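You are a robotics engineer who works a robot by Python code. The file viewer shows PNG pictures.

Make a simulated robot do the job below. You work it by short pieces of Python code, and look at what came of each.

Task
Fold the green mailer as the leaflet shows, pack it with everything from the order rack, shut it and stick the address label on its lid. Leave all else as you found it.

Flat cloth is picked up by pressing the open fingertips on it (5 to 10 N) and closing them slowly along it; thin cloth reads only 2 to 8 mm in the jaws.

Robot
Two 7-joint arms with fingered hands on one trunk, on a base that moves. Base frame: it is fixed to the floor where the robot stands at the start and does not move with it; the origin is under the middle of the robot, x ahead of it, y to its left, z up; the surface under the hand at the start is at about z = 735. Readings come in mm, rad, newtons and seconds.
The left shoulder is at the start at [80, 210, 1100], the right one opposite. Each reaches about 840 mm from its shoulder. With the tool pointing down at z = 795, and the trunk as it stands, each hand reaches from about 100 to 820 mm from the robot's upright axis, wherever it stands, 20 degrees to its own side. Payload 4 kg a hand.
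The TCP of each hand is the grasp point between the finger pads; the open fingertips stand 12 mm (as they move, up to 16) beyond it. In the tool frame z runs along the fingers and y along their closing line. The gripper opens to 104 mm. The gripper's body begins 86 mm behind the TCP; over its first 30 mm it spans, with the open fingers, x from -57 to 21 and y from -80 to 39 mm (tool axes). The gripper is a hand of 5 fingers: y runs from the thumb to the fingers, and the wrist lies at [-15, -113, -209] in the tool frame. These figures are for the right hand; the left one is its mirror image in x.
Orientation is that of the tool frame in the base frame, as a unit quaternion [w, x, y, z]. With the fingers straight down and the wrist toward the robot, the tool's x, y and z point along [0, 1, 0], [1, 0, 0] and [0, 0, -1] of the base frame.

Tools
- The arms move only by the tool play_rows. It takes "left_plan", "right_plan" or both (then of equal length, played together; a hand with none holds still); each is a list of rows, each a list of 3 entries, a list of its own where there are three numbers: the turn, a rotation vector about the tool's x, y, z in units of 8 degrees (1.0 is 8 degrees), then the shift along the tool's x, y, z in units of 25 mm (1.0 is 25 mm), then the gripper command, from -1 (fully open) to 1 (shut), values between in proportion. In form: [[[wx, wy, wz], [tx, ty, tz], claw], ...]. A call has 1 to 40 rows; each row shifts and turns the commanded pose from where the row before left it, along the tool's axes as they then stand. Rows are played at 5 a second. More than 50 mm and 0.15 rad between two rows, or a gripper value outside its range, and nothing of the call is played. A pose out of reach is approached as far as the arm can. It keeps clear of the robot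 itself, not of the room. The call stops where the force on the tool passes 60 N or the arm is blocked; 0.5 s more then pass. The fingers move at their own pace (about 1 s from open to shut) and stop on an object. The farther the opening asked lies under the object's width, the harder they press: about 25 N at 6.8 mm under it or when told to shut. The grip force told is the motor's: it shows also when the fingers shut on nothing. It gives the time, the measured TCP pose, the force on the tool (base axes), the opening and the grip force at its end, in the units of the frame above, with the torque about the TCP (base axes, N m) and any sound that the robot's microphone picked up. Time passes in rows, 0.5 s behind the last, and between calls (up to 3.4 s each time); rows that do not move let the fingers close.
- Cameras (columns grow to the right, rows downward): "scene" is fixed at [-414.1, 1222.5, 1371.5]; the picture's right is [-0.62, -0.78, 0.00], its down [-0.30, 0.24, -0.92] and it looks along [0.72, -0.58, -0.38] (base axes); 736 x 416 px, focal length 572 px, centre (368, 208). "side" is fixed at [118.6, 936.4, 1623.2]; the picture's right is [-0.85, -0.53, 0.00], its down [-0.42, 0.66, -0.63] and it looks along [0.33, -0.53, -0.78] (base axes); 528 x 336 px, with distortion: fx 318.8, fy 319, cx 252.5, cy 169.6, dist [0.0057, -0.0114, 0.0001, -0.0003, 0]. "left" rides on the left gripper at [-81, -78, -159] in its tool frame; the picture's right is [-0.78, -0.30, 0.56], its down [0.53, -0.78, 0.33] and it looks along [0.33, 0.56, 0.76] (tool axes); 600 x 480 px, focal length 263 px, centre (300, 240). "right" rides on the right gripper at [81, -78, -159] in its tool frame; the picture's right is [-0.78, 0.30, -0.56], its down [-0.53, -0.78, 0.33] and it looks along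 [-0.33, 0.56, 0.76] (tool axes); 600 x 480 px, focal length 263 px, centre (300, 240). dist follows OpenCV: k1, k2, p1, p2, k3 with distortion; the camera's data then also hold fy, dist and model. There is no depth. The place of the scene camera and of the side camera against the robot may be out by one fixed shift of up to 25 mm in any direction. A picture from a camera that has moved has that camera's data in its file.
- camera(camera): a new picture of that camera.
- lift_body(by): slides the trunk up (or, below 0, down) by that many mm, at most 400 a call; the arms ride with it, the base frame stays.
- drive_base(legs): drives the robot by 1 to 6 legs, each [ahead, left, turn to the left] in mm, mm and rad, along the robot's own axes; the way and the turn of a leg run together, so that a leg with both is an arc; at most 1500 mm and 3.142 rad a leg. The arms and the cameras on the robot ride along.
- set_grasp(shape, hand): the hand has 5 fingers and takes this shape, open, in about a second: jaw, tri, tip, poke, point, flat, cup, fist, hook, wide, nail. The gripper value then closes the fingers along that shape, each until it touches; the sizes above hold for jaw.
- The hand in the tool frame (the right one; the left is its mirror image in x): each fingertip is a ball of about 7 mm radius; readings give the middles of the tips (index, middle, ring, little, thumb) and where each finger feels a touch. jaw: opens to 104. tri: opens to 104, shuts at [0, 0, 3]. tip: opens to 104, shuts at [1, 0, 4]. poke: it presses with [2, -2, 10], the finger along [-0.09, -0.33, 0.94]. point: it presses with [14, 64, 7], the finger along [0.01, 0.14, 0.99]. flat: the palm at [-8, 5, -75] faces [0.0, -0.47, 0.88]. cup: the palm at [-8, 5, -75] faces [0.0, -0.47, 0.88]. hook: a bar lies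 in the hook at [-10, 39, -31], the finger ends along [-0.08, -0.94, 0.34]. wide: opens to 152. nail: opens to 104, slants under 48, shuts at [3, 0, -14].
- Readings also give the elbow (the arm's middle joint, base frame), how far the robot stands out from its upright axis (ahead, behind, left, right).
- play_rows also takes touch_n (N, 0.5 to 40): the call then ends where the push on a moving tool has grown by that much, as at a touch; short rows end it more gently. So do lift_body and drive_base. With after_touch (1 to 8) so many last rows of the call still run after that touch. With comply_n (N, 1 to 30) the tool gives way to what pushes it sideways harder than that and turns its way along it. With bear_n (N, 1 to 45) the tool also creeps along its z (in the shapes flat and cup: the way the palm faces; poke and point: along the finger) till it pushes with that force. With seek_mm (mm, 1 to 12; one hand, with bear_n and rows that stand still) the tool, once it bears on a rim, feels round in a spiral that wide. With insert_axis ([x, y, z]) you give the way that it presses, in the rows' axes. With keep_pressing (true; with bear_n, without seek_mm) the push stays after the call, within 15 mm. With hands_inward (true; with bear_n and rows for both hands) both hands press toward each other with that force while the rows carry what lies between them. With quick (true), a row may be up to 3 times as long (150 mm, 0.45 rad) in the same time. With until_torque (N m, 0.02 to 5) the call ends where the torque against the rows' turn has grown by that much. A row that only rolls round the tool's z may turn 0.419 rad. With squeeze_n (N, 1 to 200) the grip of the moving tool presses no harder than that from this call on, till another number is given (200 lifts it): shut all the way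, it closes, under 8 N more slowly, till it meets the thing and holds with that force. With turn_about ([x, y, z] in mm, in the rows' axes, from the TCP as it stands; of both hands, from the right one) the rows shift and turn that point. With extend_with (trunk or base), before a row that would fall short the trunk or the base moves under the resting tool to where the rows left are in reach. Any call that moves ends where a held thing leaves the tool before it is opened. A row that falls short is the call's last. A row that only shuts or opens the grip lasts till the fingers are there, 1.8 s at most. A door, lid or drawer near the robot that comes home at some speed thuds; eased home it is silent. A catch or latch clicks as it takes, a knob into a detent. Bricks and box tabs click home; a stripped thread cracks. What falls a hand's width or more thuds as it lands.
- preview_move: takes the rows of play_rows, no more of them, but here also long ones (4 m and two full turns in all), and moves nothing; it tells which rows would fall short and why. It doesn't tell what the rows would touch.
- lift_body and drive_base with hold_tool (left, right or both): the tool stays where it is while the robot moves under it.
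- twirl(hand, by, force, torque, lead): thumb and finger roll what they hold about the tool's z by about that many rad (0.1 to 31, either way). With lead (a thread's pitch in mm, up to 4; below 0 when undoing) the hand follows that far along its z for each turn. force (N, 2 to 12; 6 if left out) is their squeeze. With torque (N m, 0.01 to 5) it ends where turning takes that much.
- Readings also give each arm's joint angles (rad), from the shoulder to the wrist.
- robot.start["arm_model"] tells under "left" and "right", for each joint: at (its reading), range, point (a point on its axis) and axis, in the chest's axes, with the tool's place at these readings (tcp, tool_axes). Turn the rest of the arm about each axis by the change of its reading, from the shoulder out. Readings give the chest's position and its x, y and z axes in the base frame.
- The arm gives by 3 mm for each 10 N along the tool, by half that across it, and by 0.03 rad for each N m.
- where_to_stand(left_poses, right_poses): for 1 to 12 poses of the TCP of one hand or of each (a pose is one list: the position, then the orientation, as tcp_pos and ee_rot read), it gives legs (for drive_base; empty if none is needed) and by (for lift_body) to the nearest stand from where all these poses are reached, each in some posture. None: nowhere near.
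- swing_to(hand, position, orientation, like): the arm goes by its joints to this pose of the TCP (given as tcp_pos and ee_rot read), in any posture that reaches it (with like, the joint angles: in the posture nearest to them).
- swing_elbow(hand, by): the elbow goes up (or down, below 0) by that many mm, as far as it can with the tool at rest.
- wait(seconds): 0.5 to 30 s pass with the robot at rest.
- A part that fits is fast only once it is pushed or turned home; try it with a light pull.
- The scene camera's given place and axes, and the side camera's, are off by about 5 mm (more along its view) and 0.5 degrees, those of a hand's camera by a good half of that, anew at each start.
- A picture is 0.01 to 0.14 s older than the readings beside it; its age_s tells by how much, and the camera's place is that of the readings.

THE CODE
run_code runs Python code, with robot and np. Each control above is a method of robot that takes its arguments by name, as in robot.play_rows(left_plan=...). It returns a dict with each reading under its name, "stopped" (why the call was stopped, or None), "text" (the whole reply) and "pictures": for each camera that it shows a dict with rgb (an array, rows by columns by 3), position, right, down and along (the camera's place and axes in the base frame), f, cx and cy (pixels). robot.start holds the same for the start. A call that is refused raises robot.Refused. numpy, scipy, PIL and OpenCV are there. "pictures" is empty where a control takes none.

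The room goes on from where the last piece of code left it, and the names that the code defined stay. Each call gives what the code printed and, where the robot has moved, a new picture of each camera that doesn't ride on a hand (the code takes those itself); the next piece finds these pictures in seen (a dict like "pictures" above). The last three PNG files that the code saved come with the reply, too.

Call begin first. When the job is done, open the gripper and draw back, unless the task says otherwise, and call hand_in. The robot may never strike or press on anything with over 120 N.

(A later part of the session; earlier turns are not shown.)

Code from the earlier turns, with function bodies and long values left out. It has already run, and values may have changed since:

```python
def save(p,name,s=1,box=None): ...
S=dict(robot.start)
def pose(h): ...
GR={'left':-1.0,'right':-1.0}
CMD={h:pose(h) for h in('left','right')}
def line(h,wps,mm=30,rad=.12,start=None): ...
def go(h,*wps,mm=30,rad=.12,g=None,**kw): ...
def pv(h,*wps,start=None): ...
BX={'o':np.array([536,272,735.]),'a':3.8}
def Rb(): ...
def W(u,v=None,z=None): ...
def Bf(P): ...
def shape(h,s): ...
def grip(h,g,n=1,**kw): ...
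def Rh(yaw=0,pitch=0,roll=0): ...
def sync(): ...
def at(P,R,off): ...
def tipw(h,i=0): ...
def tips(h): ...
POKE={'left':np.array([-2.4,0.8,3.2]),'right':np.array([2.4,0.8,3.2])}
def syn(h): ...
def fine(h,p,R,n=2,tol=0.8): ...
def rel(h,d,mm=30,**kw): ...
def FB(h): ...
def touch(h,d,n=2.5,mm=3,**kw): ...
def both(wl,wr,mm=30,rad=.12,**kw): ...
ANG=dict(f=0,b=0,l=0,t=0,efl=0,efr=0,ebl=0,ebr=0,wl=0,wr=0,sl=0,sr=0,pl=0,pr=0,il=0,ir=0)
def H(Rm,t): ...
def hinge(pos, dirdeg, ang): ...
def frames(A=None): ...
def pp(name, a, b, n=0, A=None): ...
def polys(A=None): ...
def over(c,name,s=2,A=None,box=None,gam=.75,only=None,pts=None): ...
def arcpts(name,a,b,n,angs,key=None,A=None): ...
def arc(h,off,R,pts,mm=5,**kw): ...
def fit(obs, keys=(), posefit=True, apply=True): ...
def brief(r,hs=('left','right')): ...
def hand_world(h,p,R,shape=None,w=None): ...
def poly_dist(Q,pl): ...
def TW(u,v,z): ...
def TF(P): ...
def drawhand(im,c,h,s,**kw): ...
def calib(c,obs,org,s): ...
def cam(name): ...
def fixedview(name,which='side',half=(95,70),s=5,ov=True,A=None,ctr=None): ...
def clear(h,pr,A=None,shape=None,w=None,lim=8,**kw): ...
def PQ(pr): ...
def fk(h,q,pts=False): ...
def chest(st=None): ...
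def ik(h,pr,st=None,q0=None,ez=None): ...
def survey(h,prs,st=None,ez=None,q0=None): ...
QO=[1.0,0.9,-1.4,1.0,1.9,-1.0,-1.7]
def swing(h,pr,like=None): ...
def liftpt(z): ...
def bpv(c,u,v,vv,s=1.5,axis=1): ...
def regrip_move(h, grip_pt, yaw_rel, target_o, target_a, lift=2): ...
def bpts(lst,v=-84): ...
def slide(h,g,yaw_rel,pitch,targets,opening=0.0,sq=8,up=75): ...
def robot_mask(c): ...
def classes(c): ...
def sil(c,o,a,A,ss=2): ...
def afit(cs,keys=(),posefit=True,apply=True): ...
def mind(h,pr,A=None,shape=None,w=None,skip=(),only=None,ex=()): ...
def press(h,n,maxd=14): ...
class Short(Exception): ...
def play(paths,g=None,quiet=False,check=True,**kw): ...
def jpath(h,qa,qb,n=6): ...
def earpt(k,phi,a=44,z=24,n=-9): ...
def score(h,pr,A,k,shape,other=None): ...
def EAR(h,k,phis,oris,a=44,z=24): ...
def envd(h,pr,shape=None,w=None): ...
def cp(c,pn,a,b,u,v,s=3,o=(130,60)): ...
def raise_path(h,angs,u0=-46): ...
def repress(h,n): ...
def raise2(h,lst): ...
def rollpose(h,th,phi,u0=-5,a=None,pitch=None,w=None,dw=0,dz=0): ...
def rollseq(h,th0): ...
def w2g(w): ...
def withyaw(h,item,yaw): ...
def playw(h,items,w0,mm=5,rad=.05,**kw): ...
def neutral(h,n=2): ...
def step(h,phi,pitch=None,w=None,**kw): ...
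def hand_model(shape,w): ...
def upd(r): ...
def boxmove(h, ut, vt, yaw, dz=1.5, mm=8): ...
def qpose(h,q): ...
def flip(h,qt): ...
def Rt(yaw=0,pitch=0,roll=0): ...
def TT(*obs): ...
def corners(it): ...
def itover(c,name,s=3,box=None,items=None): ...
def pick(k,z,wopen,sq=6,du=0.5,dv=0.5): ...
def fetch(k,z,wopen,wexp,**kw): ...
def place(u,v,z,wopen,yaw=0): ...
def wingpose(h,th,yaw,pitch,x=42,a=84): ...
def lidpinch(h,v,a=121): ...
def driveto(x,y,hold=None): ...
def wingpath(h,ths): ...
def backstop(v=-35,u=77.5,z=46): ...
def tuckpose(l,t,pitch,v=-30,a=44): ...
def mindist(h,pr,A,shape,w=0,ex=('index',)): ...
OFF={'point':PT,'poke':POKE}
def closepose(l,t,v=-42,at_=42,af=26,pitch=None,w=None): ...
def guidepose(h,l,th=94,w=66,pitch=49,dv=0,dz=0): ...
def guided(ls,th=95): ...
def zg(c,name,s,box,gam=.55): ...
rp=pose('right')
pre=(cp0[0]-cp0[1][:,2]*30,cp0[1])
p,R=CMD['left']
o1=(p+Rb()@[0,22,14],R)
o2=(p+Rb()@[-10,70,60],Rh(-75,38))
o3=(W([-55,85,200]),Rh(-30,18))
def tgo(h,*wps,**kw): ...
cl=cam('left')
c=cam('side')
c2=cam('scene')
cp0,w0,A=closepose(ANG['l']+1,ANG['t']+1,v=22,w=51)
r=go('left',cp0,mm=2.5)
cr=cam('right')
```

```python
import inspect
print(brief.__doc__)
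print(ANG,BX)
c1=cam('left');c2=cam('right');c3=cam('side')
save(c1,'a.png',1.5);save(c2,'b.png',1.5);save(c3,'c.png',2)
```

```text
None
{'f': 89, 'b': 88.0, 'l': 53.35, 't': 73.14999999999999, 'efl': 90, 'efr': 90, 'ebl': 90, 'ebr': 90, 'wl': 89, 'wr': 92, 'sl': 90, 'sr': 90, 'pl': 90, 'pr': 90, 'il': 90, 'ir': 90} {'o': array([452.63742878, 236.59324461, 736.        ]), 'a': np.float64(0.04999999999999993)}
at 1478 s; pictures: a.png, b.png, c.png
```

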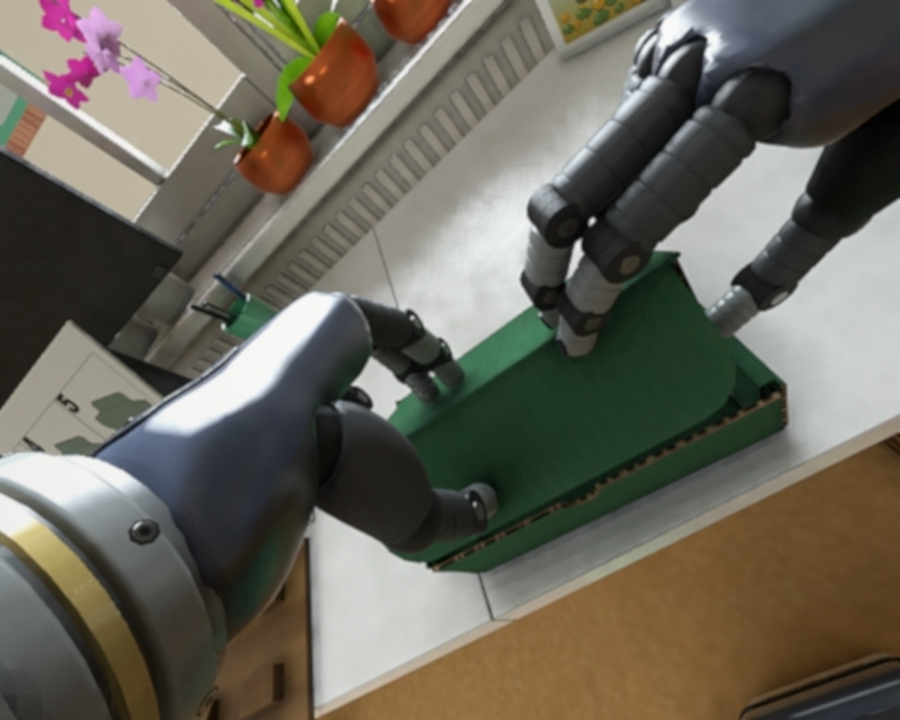

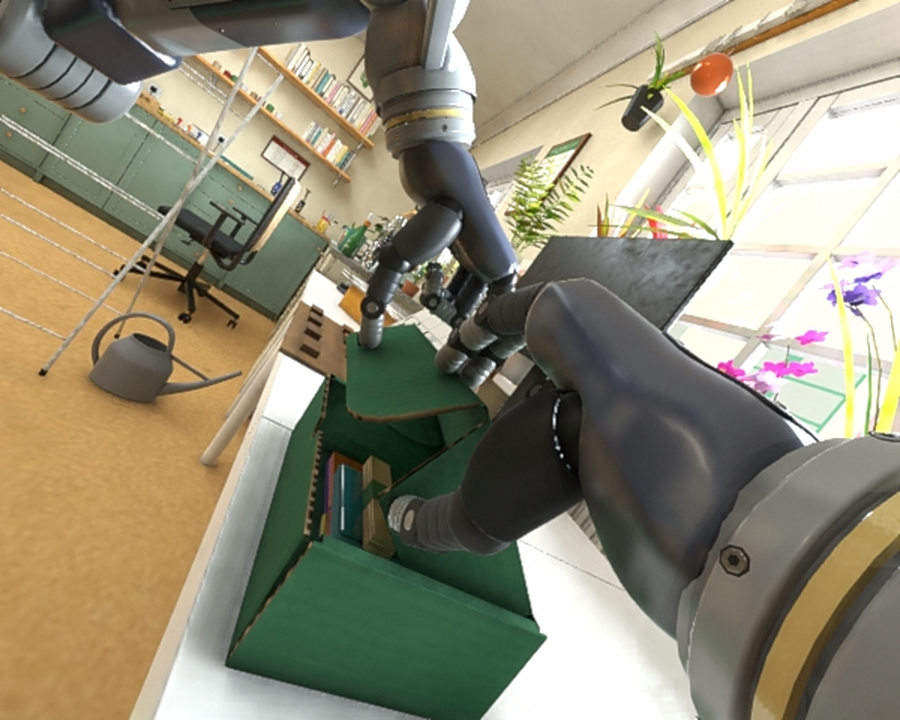

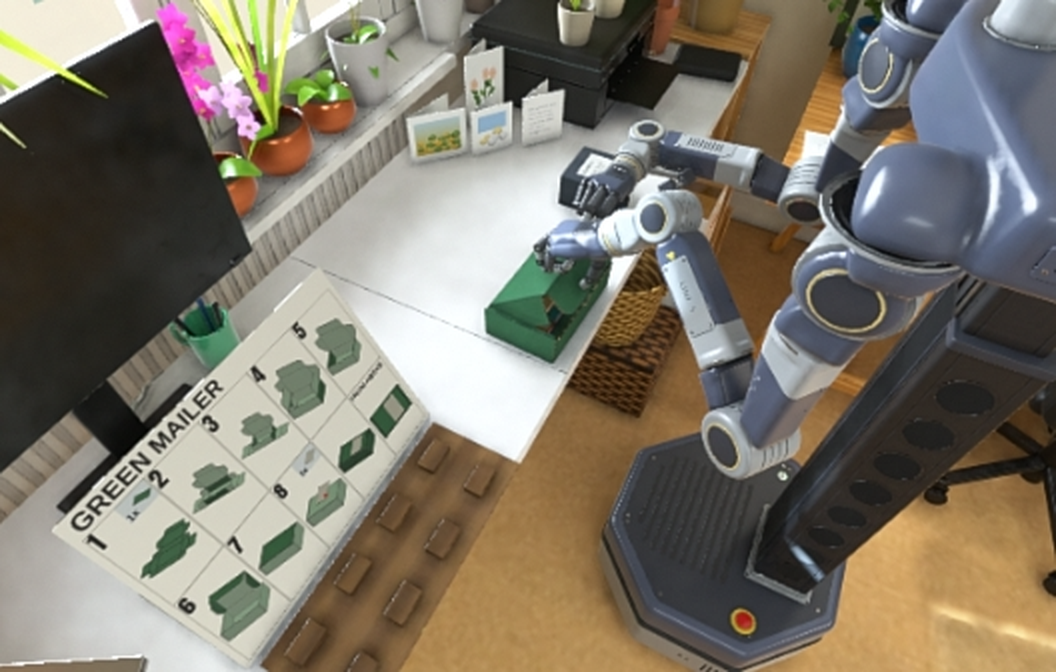

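```python
sync()
print(tips('right'))
p,R=CMD['right']
tgo('right',(p+Rb()@np.array([0,-22,14.]),R),mm=8,quiet=True)
print(FB('left'),FB('right'))
p,R=CMD['right']
tgo('right',(p+Rb()@np.array([0,-50,50.]),R),mm=20,quiet=True)
print(FB('left'),FB('right'))
print(tips('right'),tips('left'))
c1=cam('left');c2=cam('right');c3=cam('side')
afit([c1,c2,c3],('l','t'))
over(c2,'b.png',1.5)
save(c1,'a.png',1.5)
```

```text
right tips B: [[-42.7, -51.4, 151.3], [-25.7, -51.1, 152.5], [-10.4, -128.2, 155.8], [1.8, -132.9, 158.7], [-34.6, -105.8, 90.4]] elbow [129.4, -97.8, 918.9] q [0.976, 0.38, -0.998, 1.278, 1.822, -1.515, -1.646]
None
t=1478 stop=stopped in row 3 (right hand): the held thing left the tool; the comma | right F=[-0.5, 0.6, -0.6] w=64.8 ff=0.0
  | left_touch: [[-9.1, 28.2, 8.2], [5.6, 29.5, 11.2], -, -, -]
  err right [  0.3  16.8 -11.8] [ 0.002 -0.     0.   ]
[ 0.3 -0.5  1. ] [ 0.3  0.2 -0.2]
[1.2 0.5 1.9] [ 0.3  0.5 -0.4]
right tips B: [[-45.2, -119.3, 217.7], [-28.4, -119.5, 218.2], [-12.7, -194.1, 221.5], [-0.3, -201.1, 225.0], [-37.0, -173.6, 157.3]] elbow [132.5, -122.7, 930.9] q [1.101, 0.48, -0.939, 1.389, 1.894, -1.667, -1.471]
left tips B: [[-7.5, 15.9, 135.1], [-8.0, 32.6, 135.3], [-55.3, 47.6, 188.1], [-56.8, 59.6, 195.0], [-73.5, 23.5, 127.6]] elbow [64.9, 418.0, 901.0] q [-0.237, 0.113, -0.426, 1.972, -0.372, -1.408, 0.524]
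None None
afit shift [0.4 1.5 0. ] {'l': 54.5, 't': 72.0} cost 3390->3130
box in table frame [-86.6 -28.3   0. ] yaw 0.0
at 1481 s; pictures: scene, side, b.png, a.png
```

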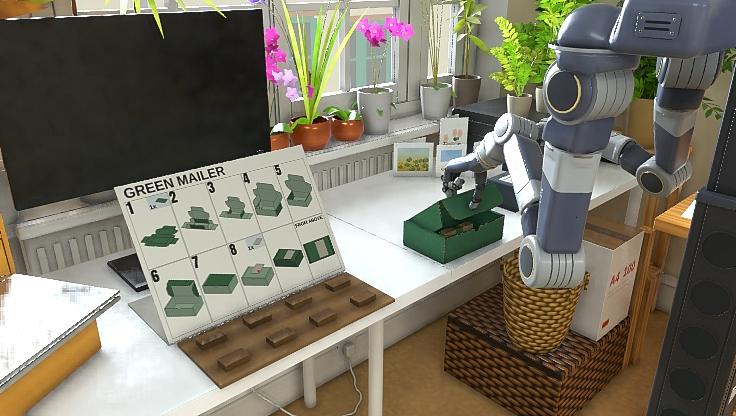

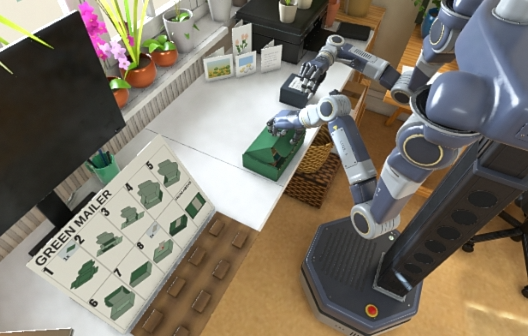

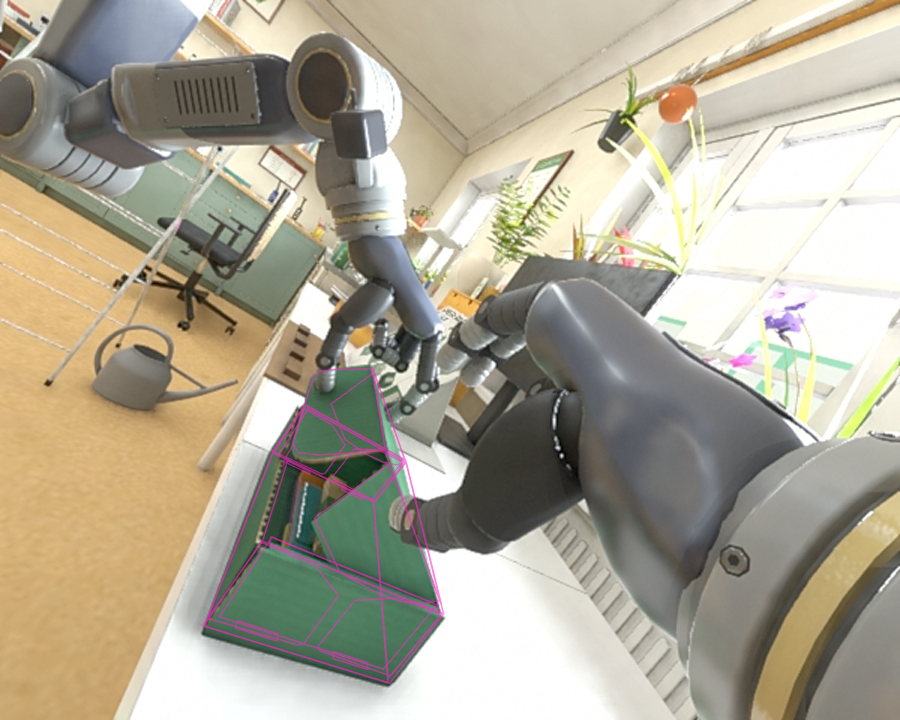

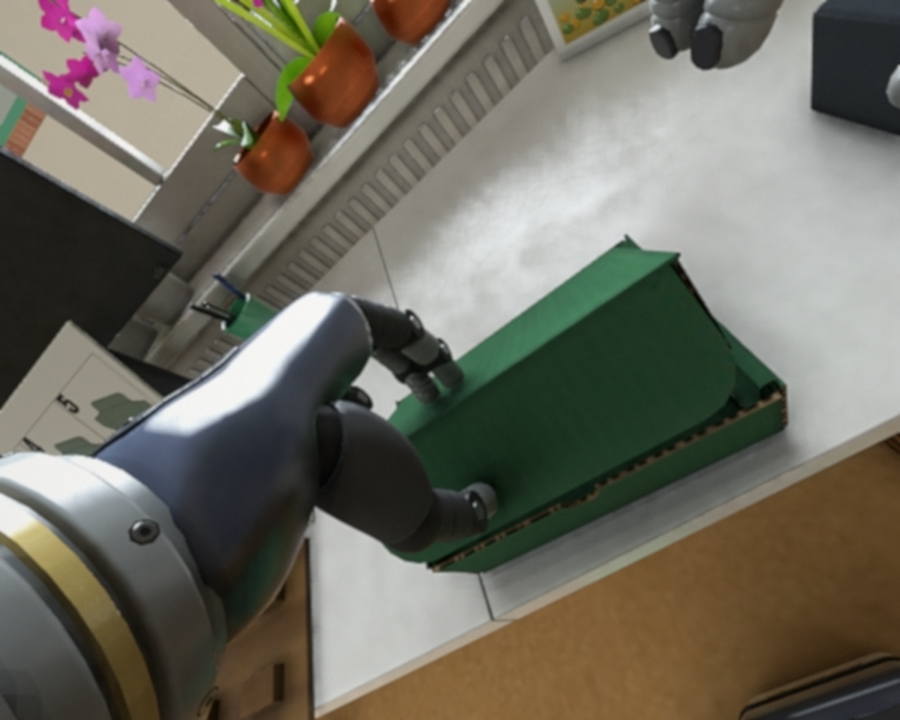

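```python
sync()
rel('right',[0,-20,10],quiet=True)
shape('right','poke'); sync()
R=Rh(65,0,20)
pB=at(W([77.5,15,52]),R,POKE['right'])
p1=at(W([100,-60,150]),R,POKE['right']); p2=at(W([100,10,75]),R,POKE['right']); p3=at(W([92,15,52]),R,POKE['right'])
L=(*pose('left'),'tri',51)
for p in (p1,p2,p3,pB): print(clear('right',p,shape='poke',other=L))
for k,p in enumerate(line('right',[p1,p2,p3],30,.12)): print(k,clear('right',p,shape='poke',other=L))
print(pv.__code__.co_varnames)
```

```text
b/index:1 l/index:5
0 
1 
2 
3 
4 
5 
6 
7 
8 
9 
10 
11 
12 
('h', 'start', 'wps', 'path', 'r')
at 1484 s; pictures: scene, side
```

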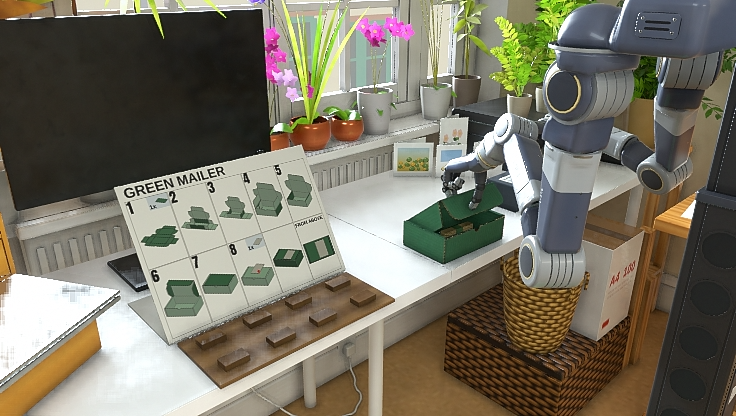

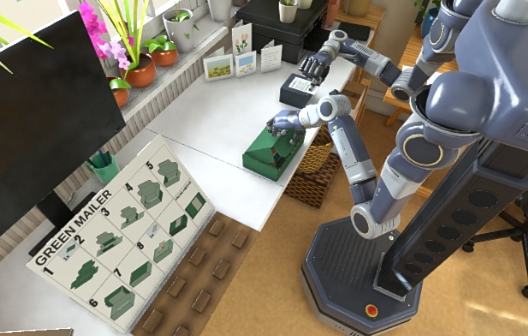

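```python
go('right',p1,p2,p3,quiet=True)
syn('right'); print(tips('right'),FB('right'))
r=touch('right',[-14.5,0,0],n=1.5,mm=2); syn('right'); print(r['stopped'],tips('right'),FB('right'), S.get('right_touch'))
c1=cam('left');c2=cam('right');c3=cam('side')
over(c2,'b.png',1.5)
over(c1,'a.png',1.5)
```

```text
right tips B: [[94.7, 14.8, 49.7], [118.3, -0.1, 92.9], [132.5, -10.6, 94.4], [143.9, -18.0, 96.8], [104.1, 5.8, 93.0]] elbow [320.9, -43.4, 1027.3] q [0.155, 0.99, -1.072, 0.648, 1.555, -1.093, -0.771]
None [-1.2  0.5  0.6]
right tips B: [[77.0, 12.9, 49.9], [100.6, -2.0, 93.1], [114.8, -12.5, 94.6], [126.2, -19.9, 97.0], [86.4, 3.9, 93.2]] elbow [313.0, -54.4, 1017.4] q [0.216, 0.948, -1.1, 0.77, 1.508, -1.087, -0.707]
None None [-0.8  0.3  0.2] [None, [-3.7, 39.0, 11.3], None, None, [-0.2, -36.6, 8.4]]
at 1489 s; pictures: scene, side, b.png, a.png
```

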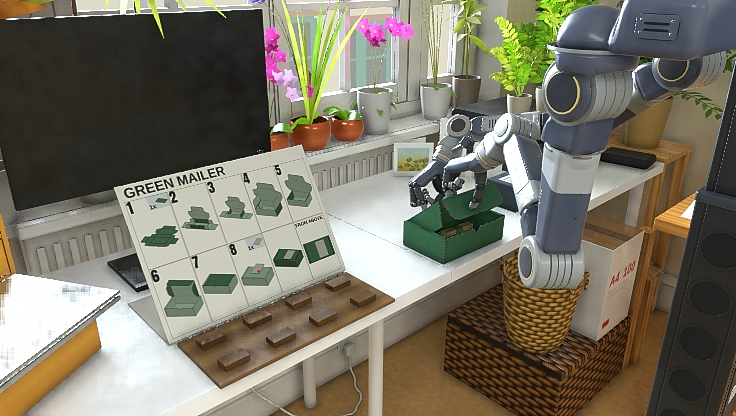

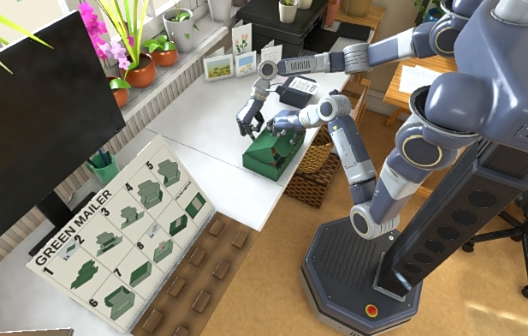

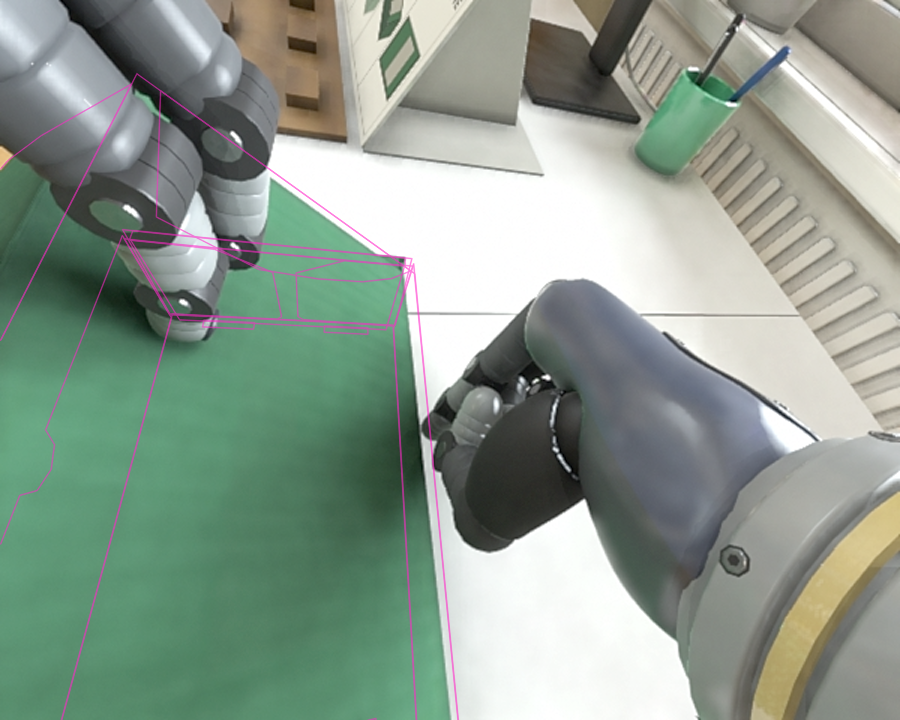

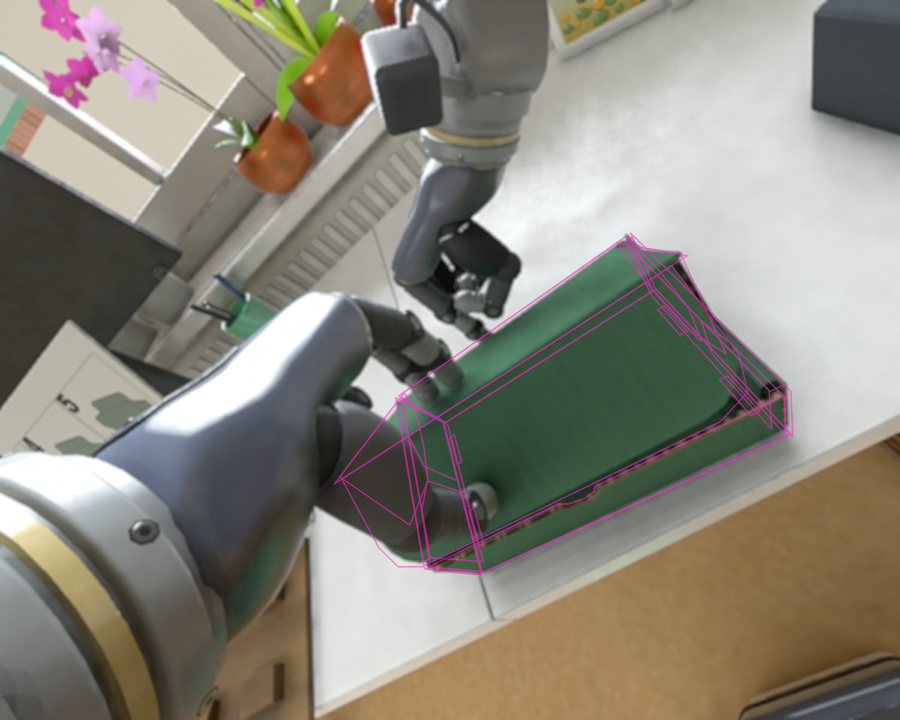

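```python
Rr=(*pose('right'),'poke',None)
for l,t in [(54,74),(56,85),(58,97),(60,100),(62,102),(64,102),(66,102),(68,102),(70,102),(72,100),(74,100)]:
    pr,w,A=closepose(l,t,v=22)
    print(l,t,'w %.1f'%w,'tip',pp('t',58,0,0,A).round(1),'thumb',pp('t',42,22,-8,A).round(1),'fing',pp('l',103.5,22,-8,A).round(1),clear('left',pr,A,'tri',w,other=Rr))
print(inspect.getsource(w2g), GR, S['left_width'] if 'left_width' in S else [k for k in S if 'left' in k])
```

```text
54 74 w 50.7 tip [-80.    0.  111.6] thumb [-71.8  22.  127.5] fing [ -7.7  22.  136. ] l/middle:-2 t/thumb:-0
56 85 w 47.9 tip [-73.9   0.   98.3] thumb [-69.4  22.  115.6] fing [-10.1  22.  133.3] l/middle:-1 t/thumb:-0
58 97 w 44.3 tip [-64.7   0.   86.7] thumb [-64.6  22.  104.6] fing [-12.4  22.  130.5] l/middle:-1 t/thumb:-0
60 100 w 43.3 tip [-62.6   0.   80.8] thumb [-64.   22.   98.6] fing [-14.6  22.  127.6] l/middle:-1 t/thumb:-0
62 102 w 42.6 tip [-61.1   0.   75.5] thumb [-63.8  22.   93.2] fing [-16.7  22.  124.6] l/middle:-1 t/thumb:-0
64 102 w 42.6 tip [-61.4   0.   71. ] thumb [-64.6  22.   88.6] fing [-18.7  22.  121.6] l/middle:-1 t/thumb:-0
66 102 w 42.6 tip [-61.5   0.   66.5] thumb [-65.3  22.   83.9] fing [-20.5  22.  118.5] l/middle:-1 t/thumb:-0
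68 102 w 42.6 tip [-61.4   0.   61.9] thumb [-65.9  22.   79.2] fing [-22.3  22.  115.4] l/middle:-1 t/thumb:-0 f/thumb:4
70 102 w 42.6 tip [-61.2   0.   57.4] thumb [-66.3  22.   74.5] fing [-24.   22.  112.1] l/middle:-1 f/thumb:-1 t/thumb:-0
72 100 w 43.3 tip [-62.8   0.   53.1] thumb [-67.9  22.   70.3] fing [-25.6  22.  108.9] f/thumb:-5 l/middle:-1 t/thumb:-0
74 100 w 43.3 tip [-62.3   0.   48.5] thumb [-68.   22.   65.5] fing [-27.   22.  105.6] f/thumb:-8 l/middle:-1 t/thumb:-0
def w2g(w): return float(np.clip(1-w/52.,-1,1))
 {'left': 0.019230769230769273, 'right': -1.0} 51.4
at 1489 s; pictures: none, as the robot has not moved
```

```python
def closeseq(seq,dw=-1.0,**kw):
    for l,t in seq:
        pr,w,A=closepose(l,t,v=22)
        for i in range(3):
            try:
                go('left',pr,mm=3,g=w2g(w+dw),quiet=True,**kw); break
            except Short as e:
                if 'held thing' in str(e): syn('left'); continue
                raise
        ANG.update(A)
        print(l,t,'w',S['left_width'] if 'left_width' in S else '',FB('left'),FB('right'),Bf(tipw('left',4)).round(1),Bf(tipw('left',0)).round(1))
syn('left')
closeseq([(56,85),(58,95),(60,100)],squeeze_n=20)
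c1=cam('left');c2=cam('right');c3=cam('side');c4=cam('scene')
over(c1,'a.png',1.5); save(c4,'b.png',5,(380,140,540,280)); save(c1,'c.png',3,(250,150,560,400))
```

```text
56 85 w 42.4 [-0.8 -0.4  2.3] [-0.2  0.8  1. ] [-65.3  21.8 116.5] [-11.6  13.  131.8]
58 95 w 43.0 [-0.9  0.7  1.7] [ 0.4 -0.3  0.6] [-64.   22.5 105.1] [-10.5  14.  128.7]
60 100 w 41.4 [-2.2  0.3  1.6] [ 0.8 -0.2  0.4] [-61.2  22.6  98.2] [-13.2  12.2 126.1]
at 1492 s; pictures: scene, side, a.png, b.png, c.png
```

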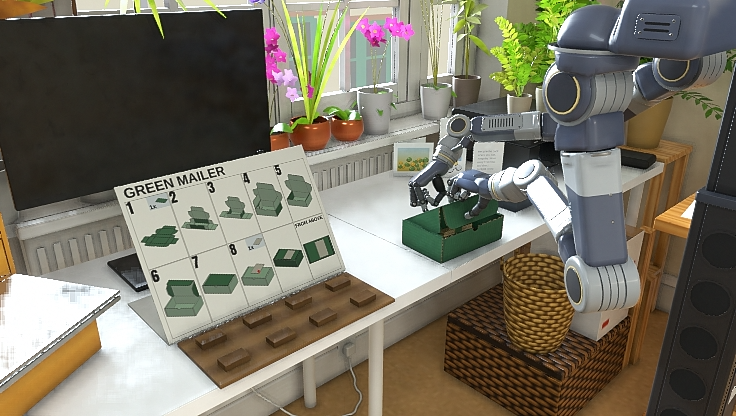

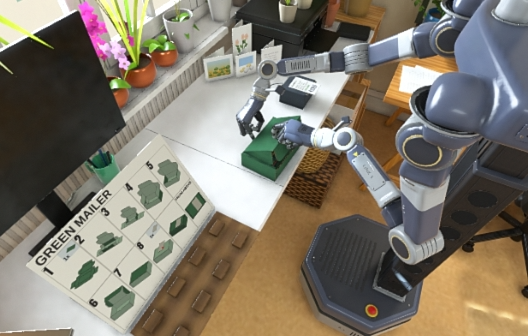

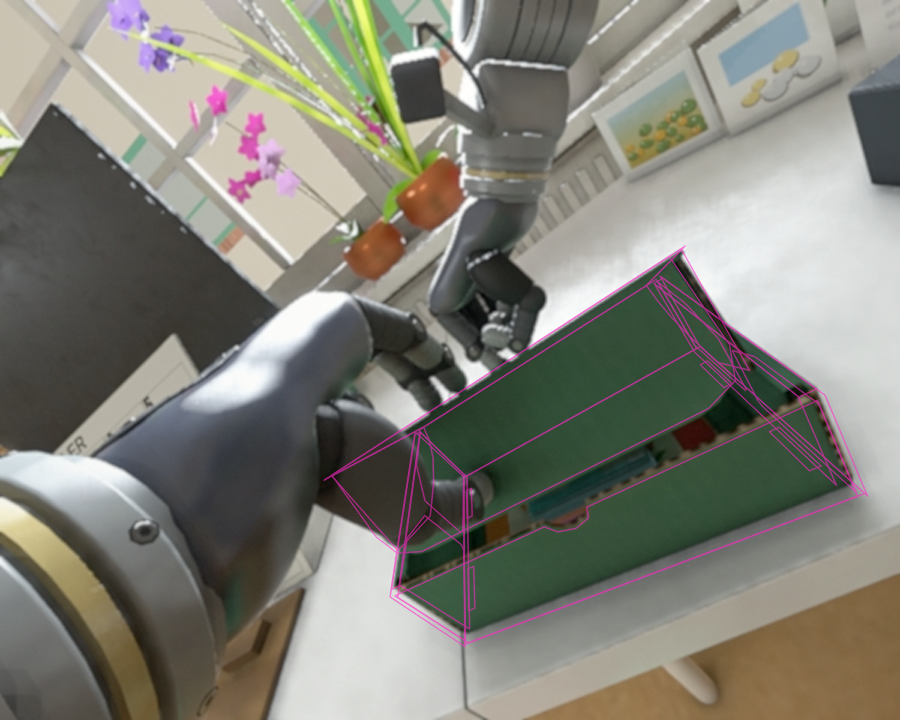

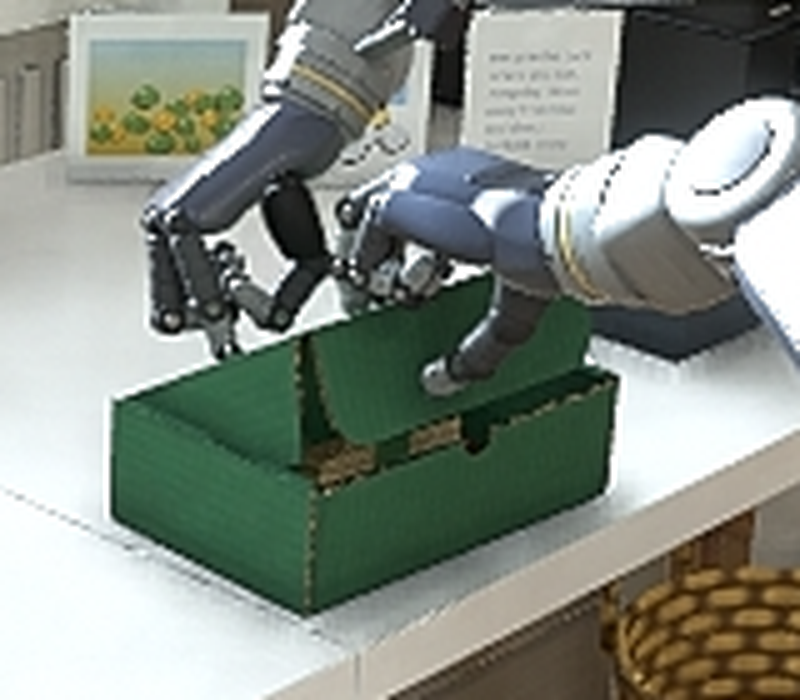

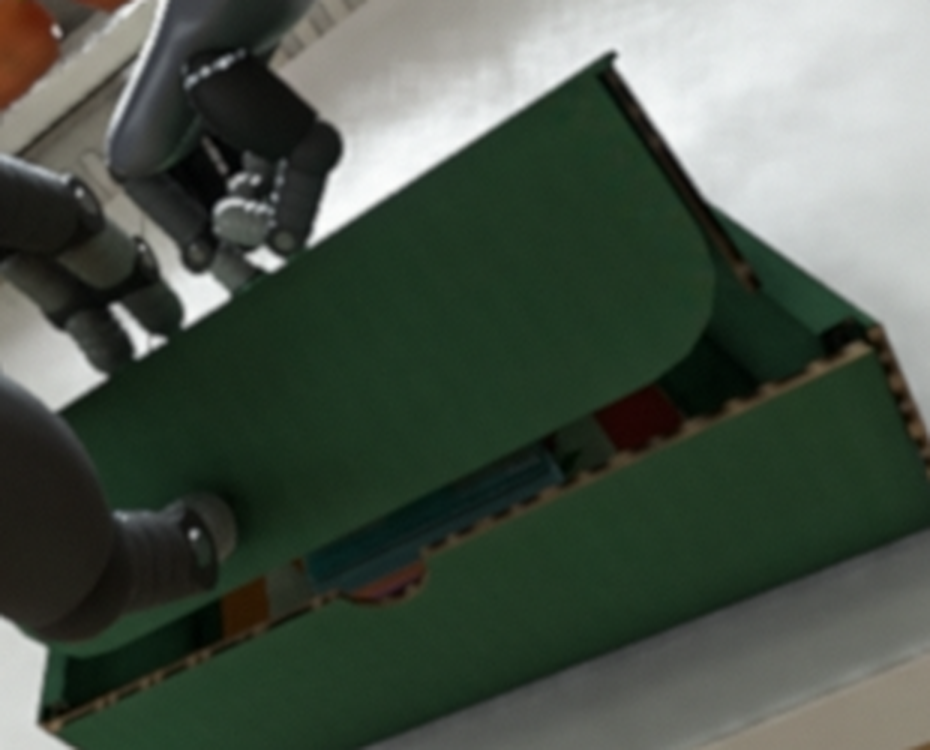

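```python
afit([c1,c2,c3,c4],('l',))
closeseq([(63,101),(65.5,101)])
c1=cam('left');c2=cam('right');c3=cam('side');c4=cam('scene')
over(c1,'a.png',1.5); save(c4,'b.png',5,(380,140,540,280)); zg(c1,'c.png',3,(230,170,600,440))
```

```text
afit shift [0.  0.8 0.1] {'l': 60.7} cost 4790->4265
box in table frame [-86.5 -27.5   0. ] yaw 0.1
63 101 w 42.7 [-2.5  0.8  1.9] [ 1.6 -0.6  0.4] [-63.9  22.1  92.7] [-16.7  12.4 122.7]
65.5 101 w 40.5 [-0.2 -0.3  2. ] [ 1.  -0.7  0.4] [-63.7  22.2  86.3] [-19.   12.2 118.4]
at 1494 s; pictures: scene, side, a.png, b.png, c.png
```

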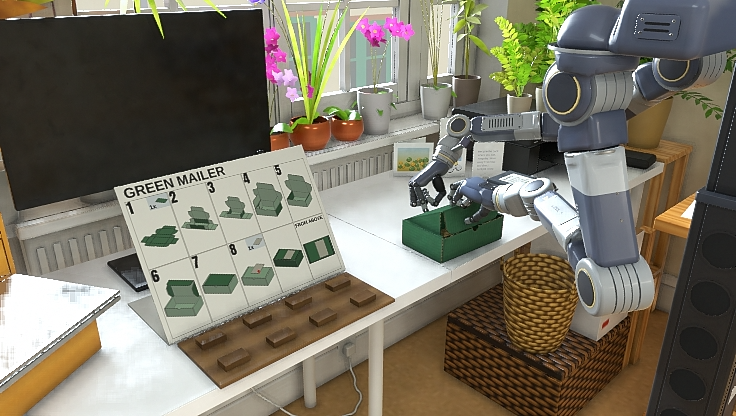

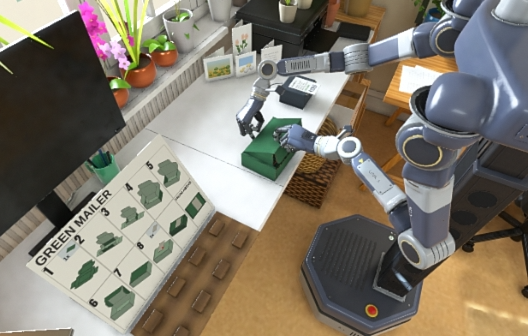

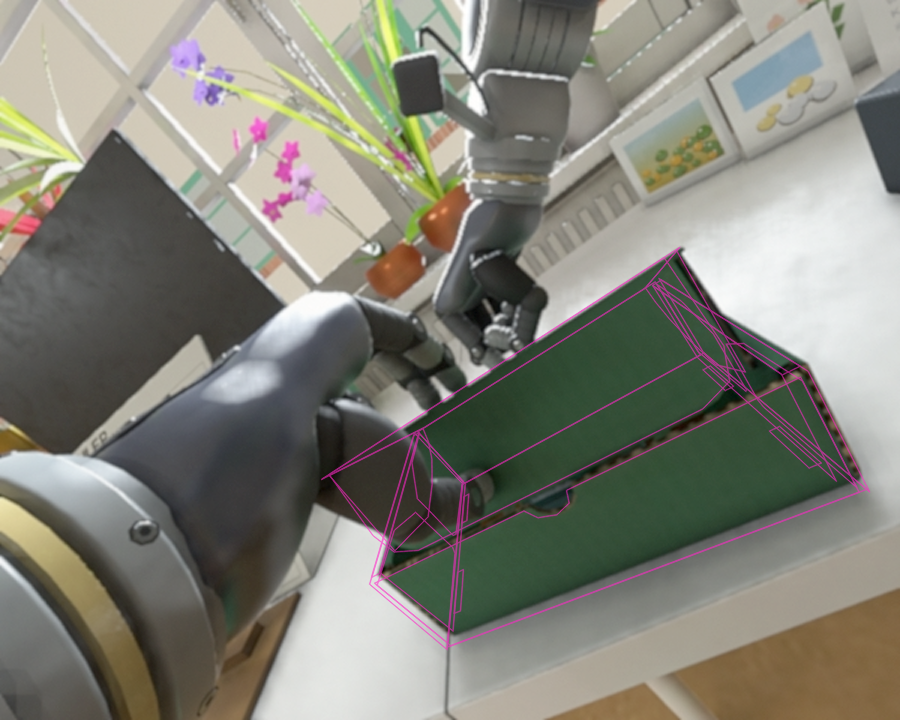

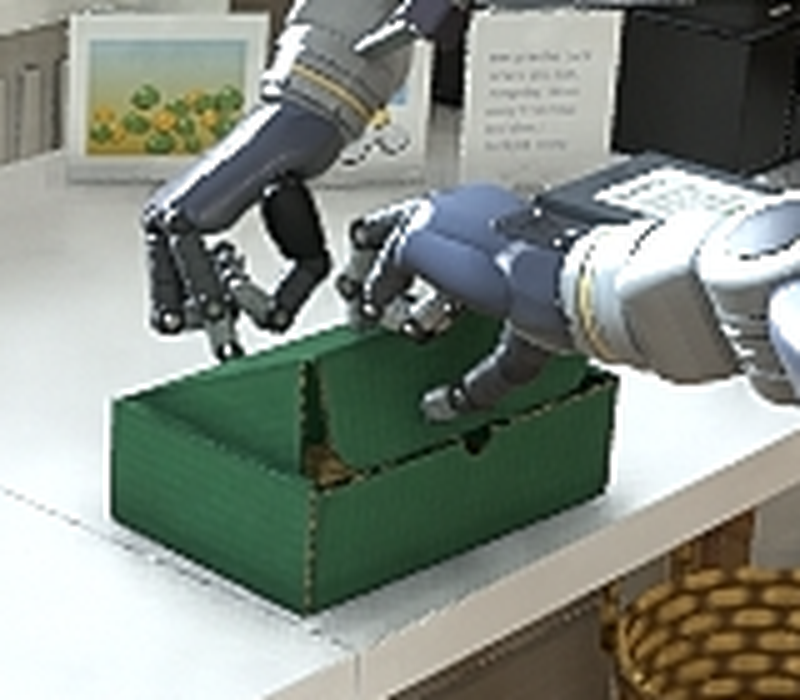

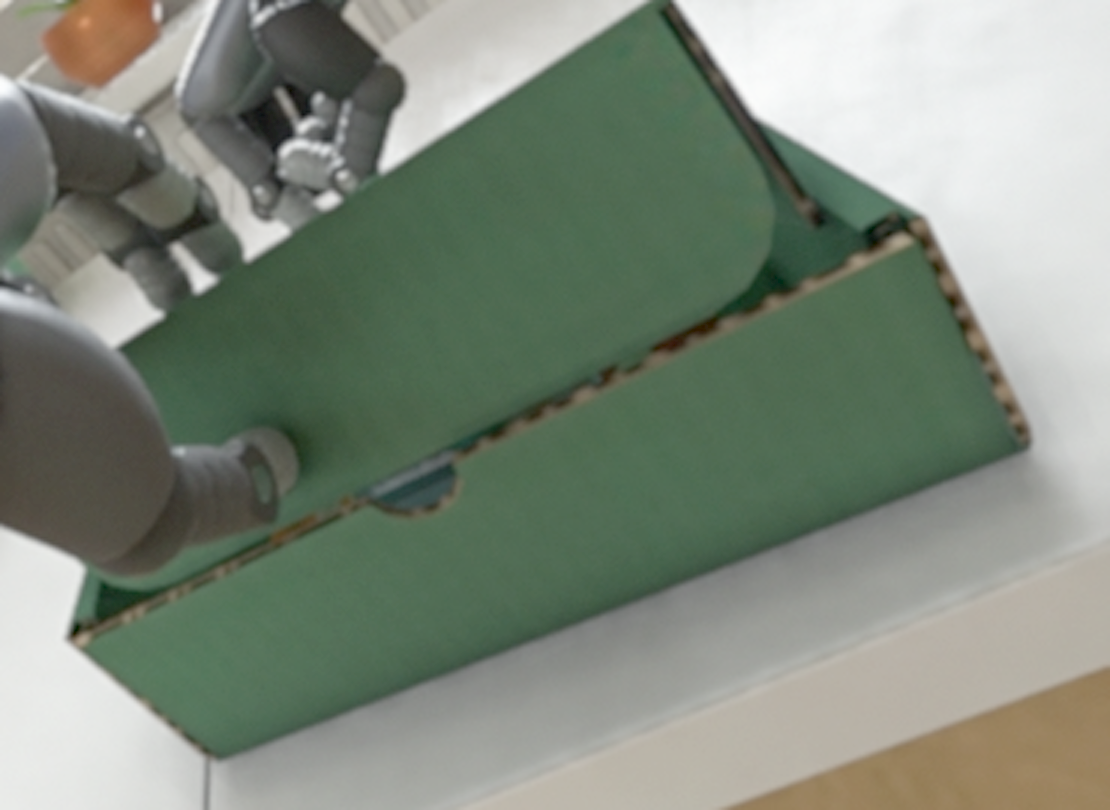

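```python
closeseq([(67.5,101),(69.5,100)])
c1=cam('left');c2=cam('right');c3=cam('side');c4=cam('scene')
save(c4,'b.png',5,(380,140,540,280)); zg(c1,'c.png',3,(230,170,600,440))
print(S['left_touch'])
```

```text
67.5 101 w 41.3 [-2.7  0.8  3.2] [ 2.2  0.1 -0.2] [-65.9  21.4  80.2] [-20.5  12.3 115.2]
69.5 100 w 41.8 [-1.6 -0.1  0.8] [ 0.9  0.4 -0.4] [-66.4  21.5  77.5] [-22.8  11.2 112.8]
[None, [8.9, 21.9, 5.9], None, None, [-0.3, -23.7, 8.2]]
at 1496 s; pictures: scene, side, b.png, c.png
```

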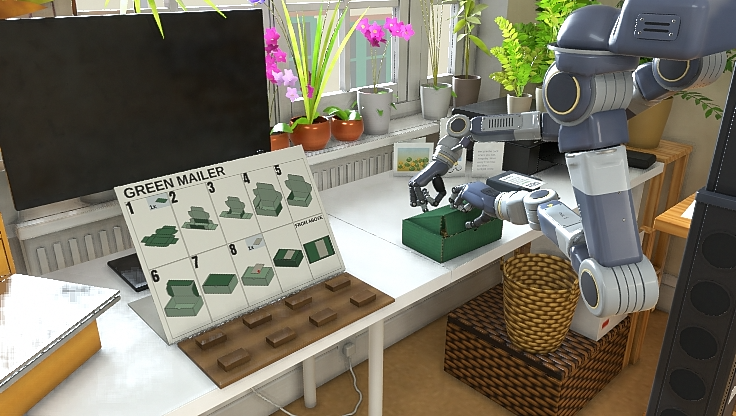

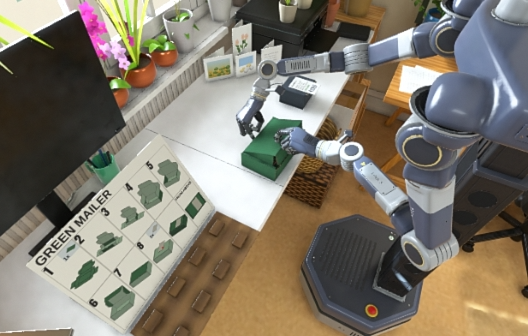

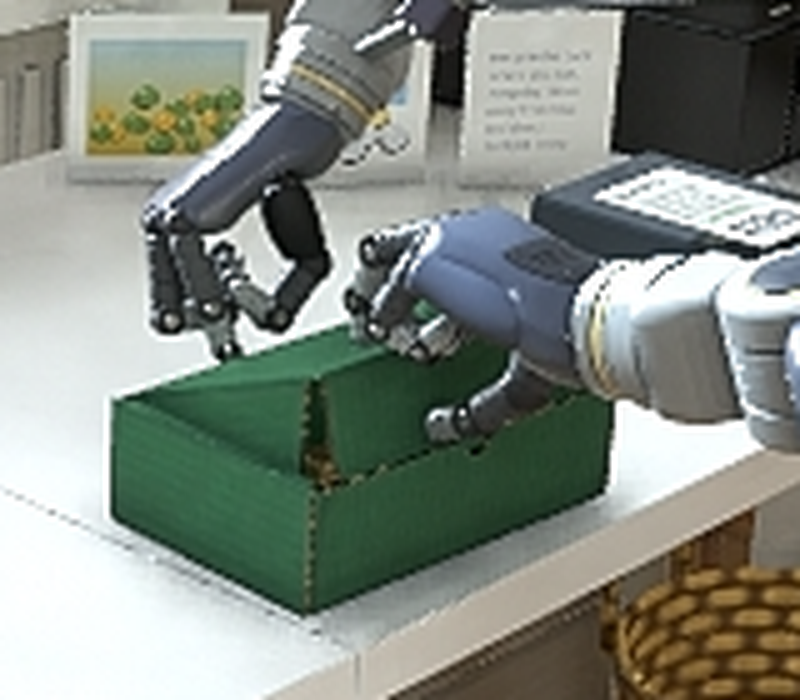

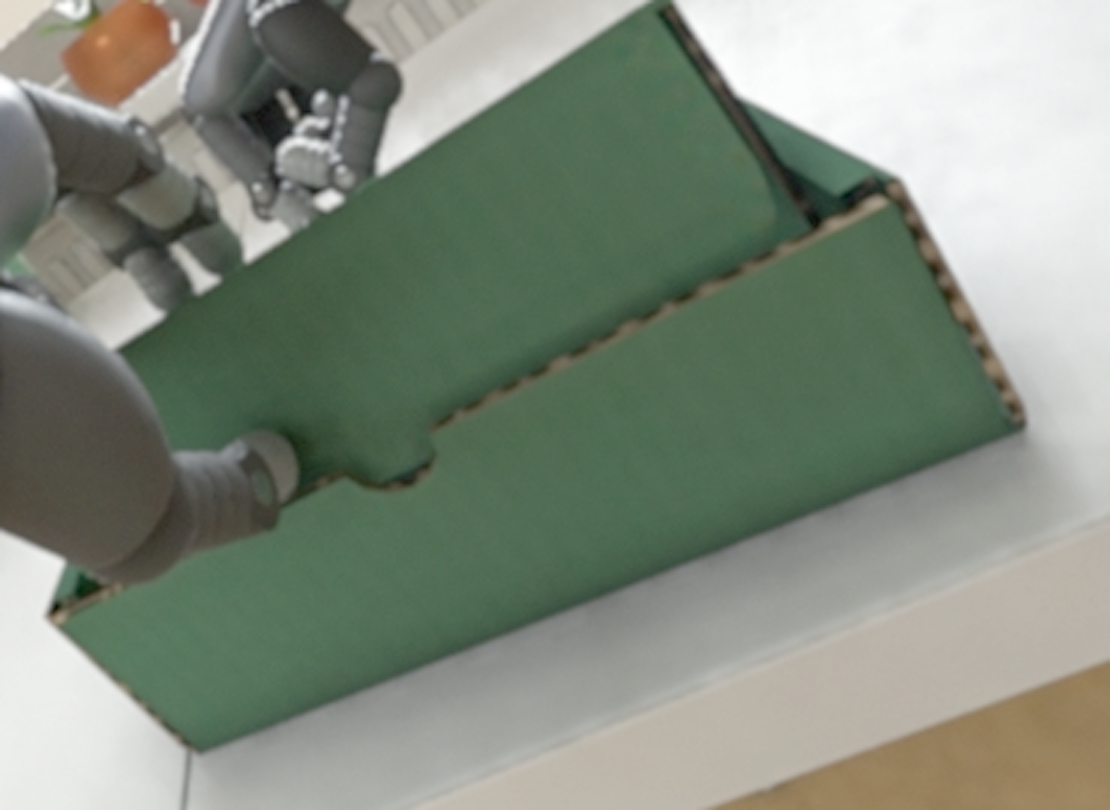

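```python
def fingerpose(l,pitch,w=42,af=26,v=22):
    A={'l':l}; return at(W(pp('l',129.5-af,v,-8,A)),Rh(0,pitch),[0,w/2+7,3])
for l,pt in [(70.5,36),(72,30),(74,24),(76,18),(78,14),(84,8),(90,5)]:
    pr=fingerpose(l,pt); print(l,pt,Bf(pr[0]+pr[1]@[0,-28,3]).round(1),clear('left',pr,{'l':l,'t':min(100,100-(l-72)*.8)},'tri',42,other=Rr))
```

```text
70.5 36 [-69.7  22.   78.4] l/middle:-1 t/thumb:3 f/thumb:4
72 30 [-74.1  22.   80.9] l/middle:-2 f/thumb:7 t/thumb:8
74 24 [-78.2  22.   82.8] l/middle:-2
76 18 [-81.6  22.   84.9] l/middle:-2
78 14 [-83.9  22.   85.2] l/middle:-2
84 8 [-87.9  22.   80.5] l/middle:-2
90 5 [-90.   22.   72.7] l/middle:-2
at 1496 s; pictures: none, as the robot has not moved
```

```python
for l,pt in [(70.5,36),(72,30),(74,24),(76,18),(78,14)]:
    tgo('left',fingerpose(l,pt),mm=3,quiet=True)
    print(l,FB('left'),FB('right'),S['left_width'],Bf(tipw('left',4)).round(1),Bf(tipw('left',0)).round(1),S['left_touch'])
ANG.update(l=78,t=95)
c1=cam('left');c2=cam('right');c3=cam('side');c4=cam('scene')
save(c4,'b.png',5,(380,140,540,280)); zg(c1,'c.png',3,(230,170,600,440))
```

```text
70.5 [-0.6 -0.2  1.8] [ 0.9 -0.4  0.2] 41.5 [-66.3  22.1  80. ] [-22.1  11.5 111.6] [[-9.4, 23.3, 7.1], [8.3, 22.7, 5.9], None, None, [0.4, -21.6, 8.7]]
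72 [0.8 1.  1.5] [ 0.9  0.1 -0.3] 41.7 [-72.1  20.4  81.1] [-23.5  11.2 107.4] [None, [6.8, 25.3, 10.1], None, None, None]
74 [ 1.  -0.9  2.2] [ 0.1  0.3 -0.4] 41.6 [-74.8  21.1  82.9] [-24.6  13.3 103.6] [None, [9.3, 26.0, 12.4], None, None, None]
76 [ 1.2 -0.5  2.4] [0.1 0.7 0.7] 41.2 [-78.2  22.4  84.1] [-26.1  14.6  99.2] [None, [8.9, 25.5, 11.1], None, None, None]
78 [0.9 0.1 2.2] [0.1 0.5 0.7] 41.0 [-81.2  21.8  86. ] [-28.1  14.   97.5] [None, [10.5, 24.8, 10.6], None, None, None]
at 1500 s; pictures: scene, side, b.png, c.png
```

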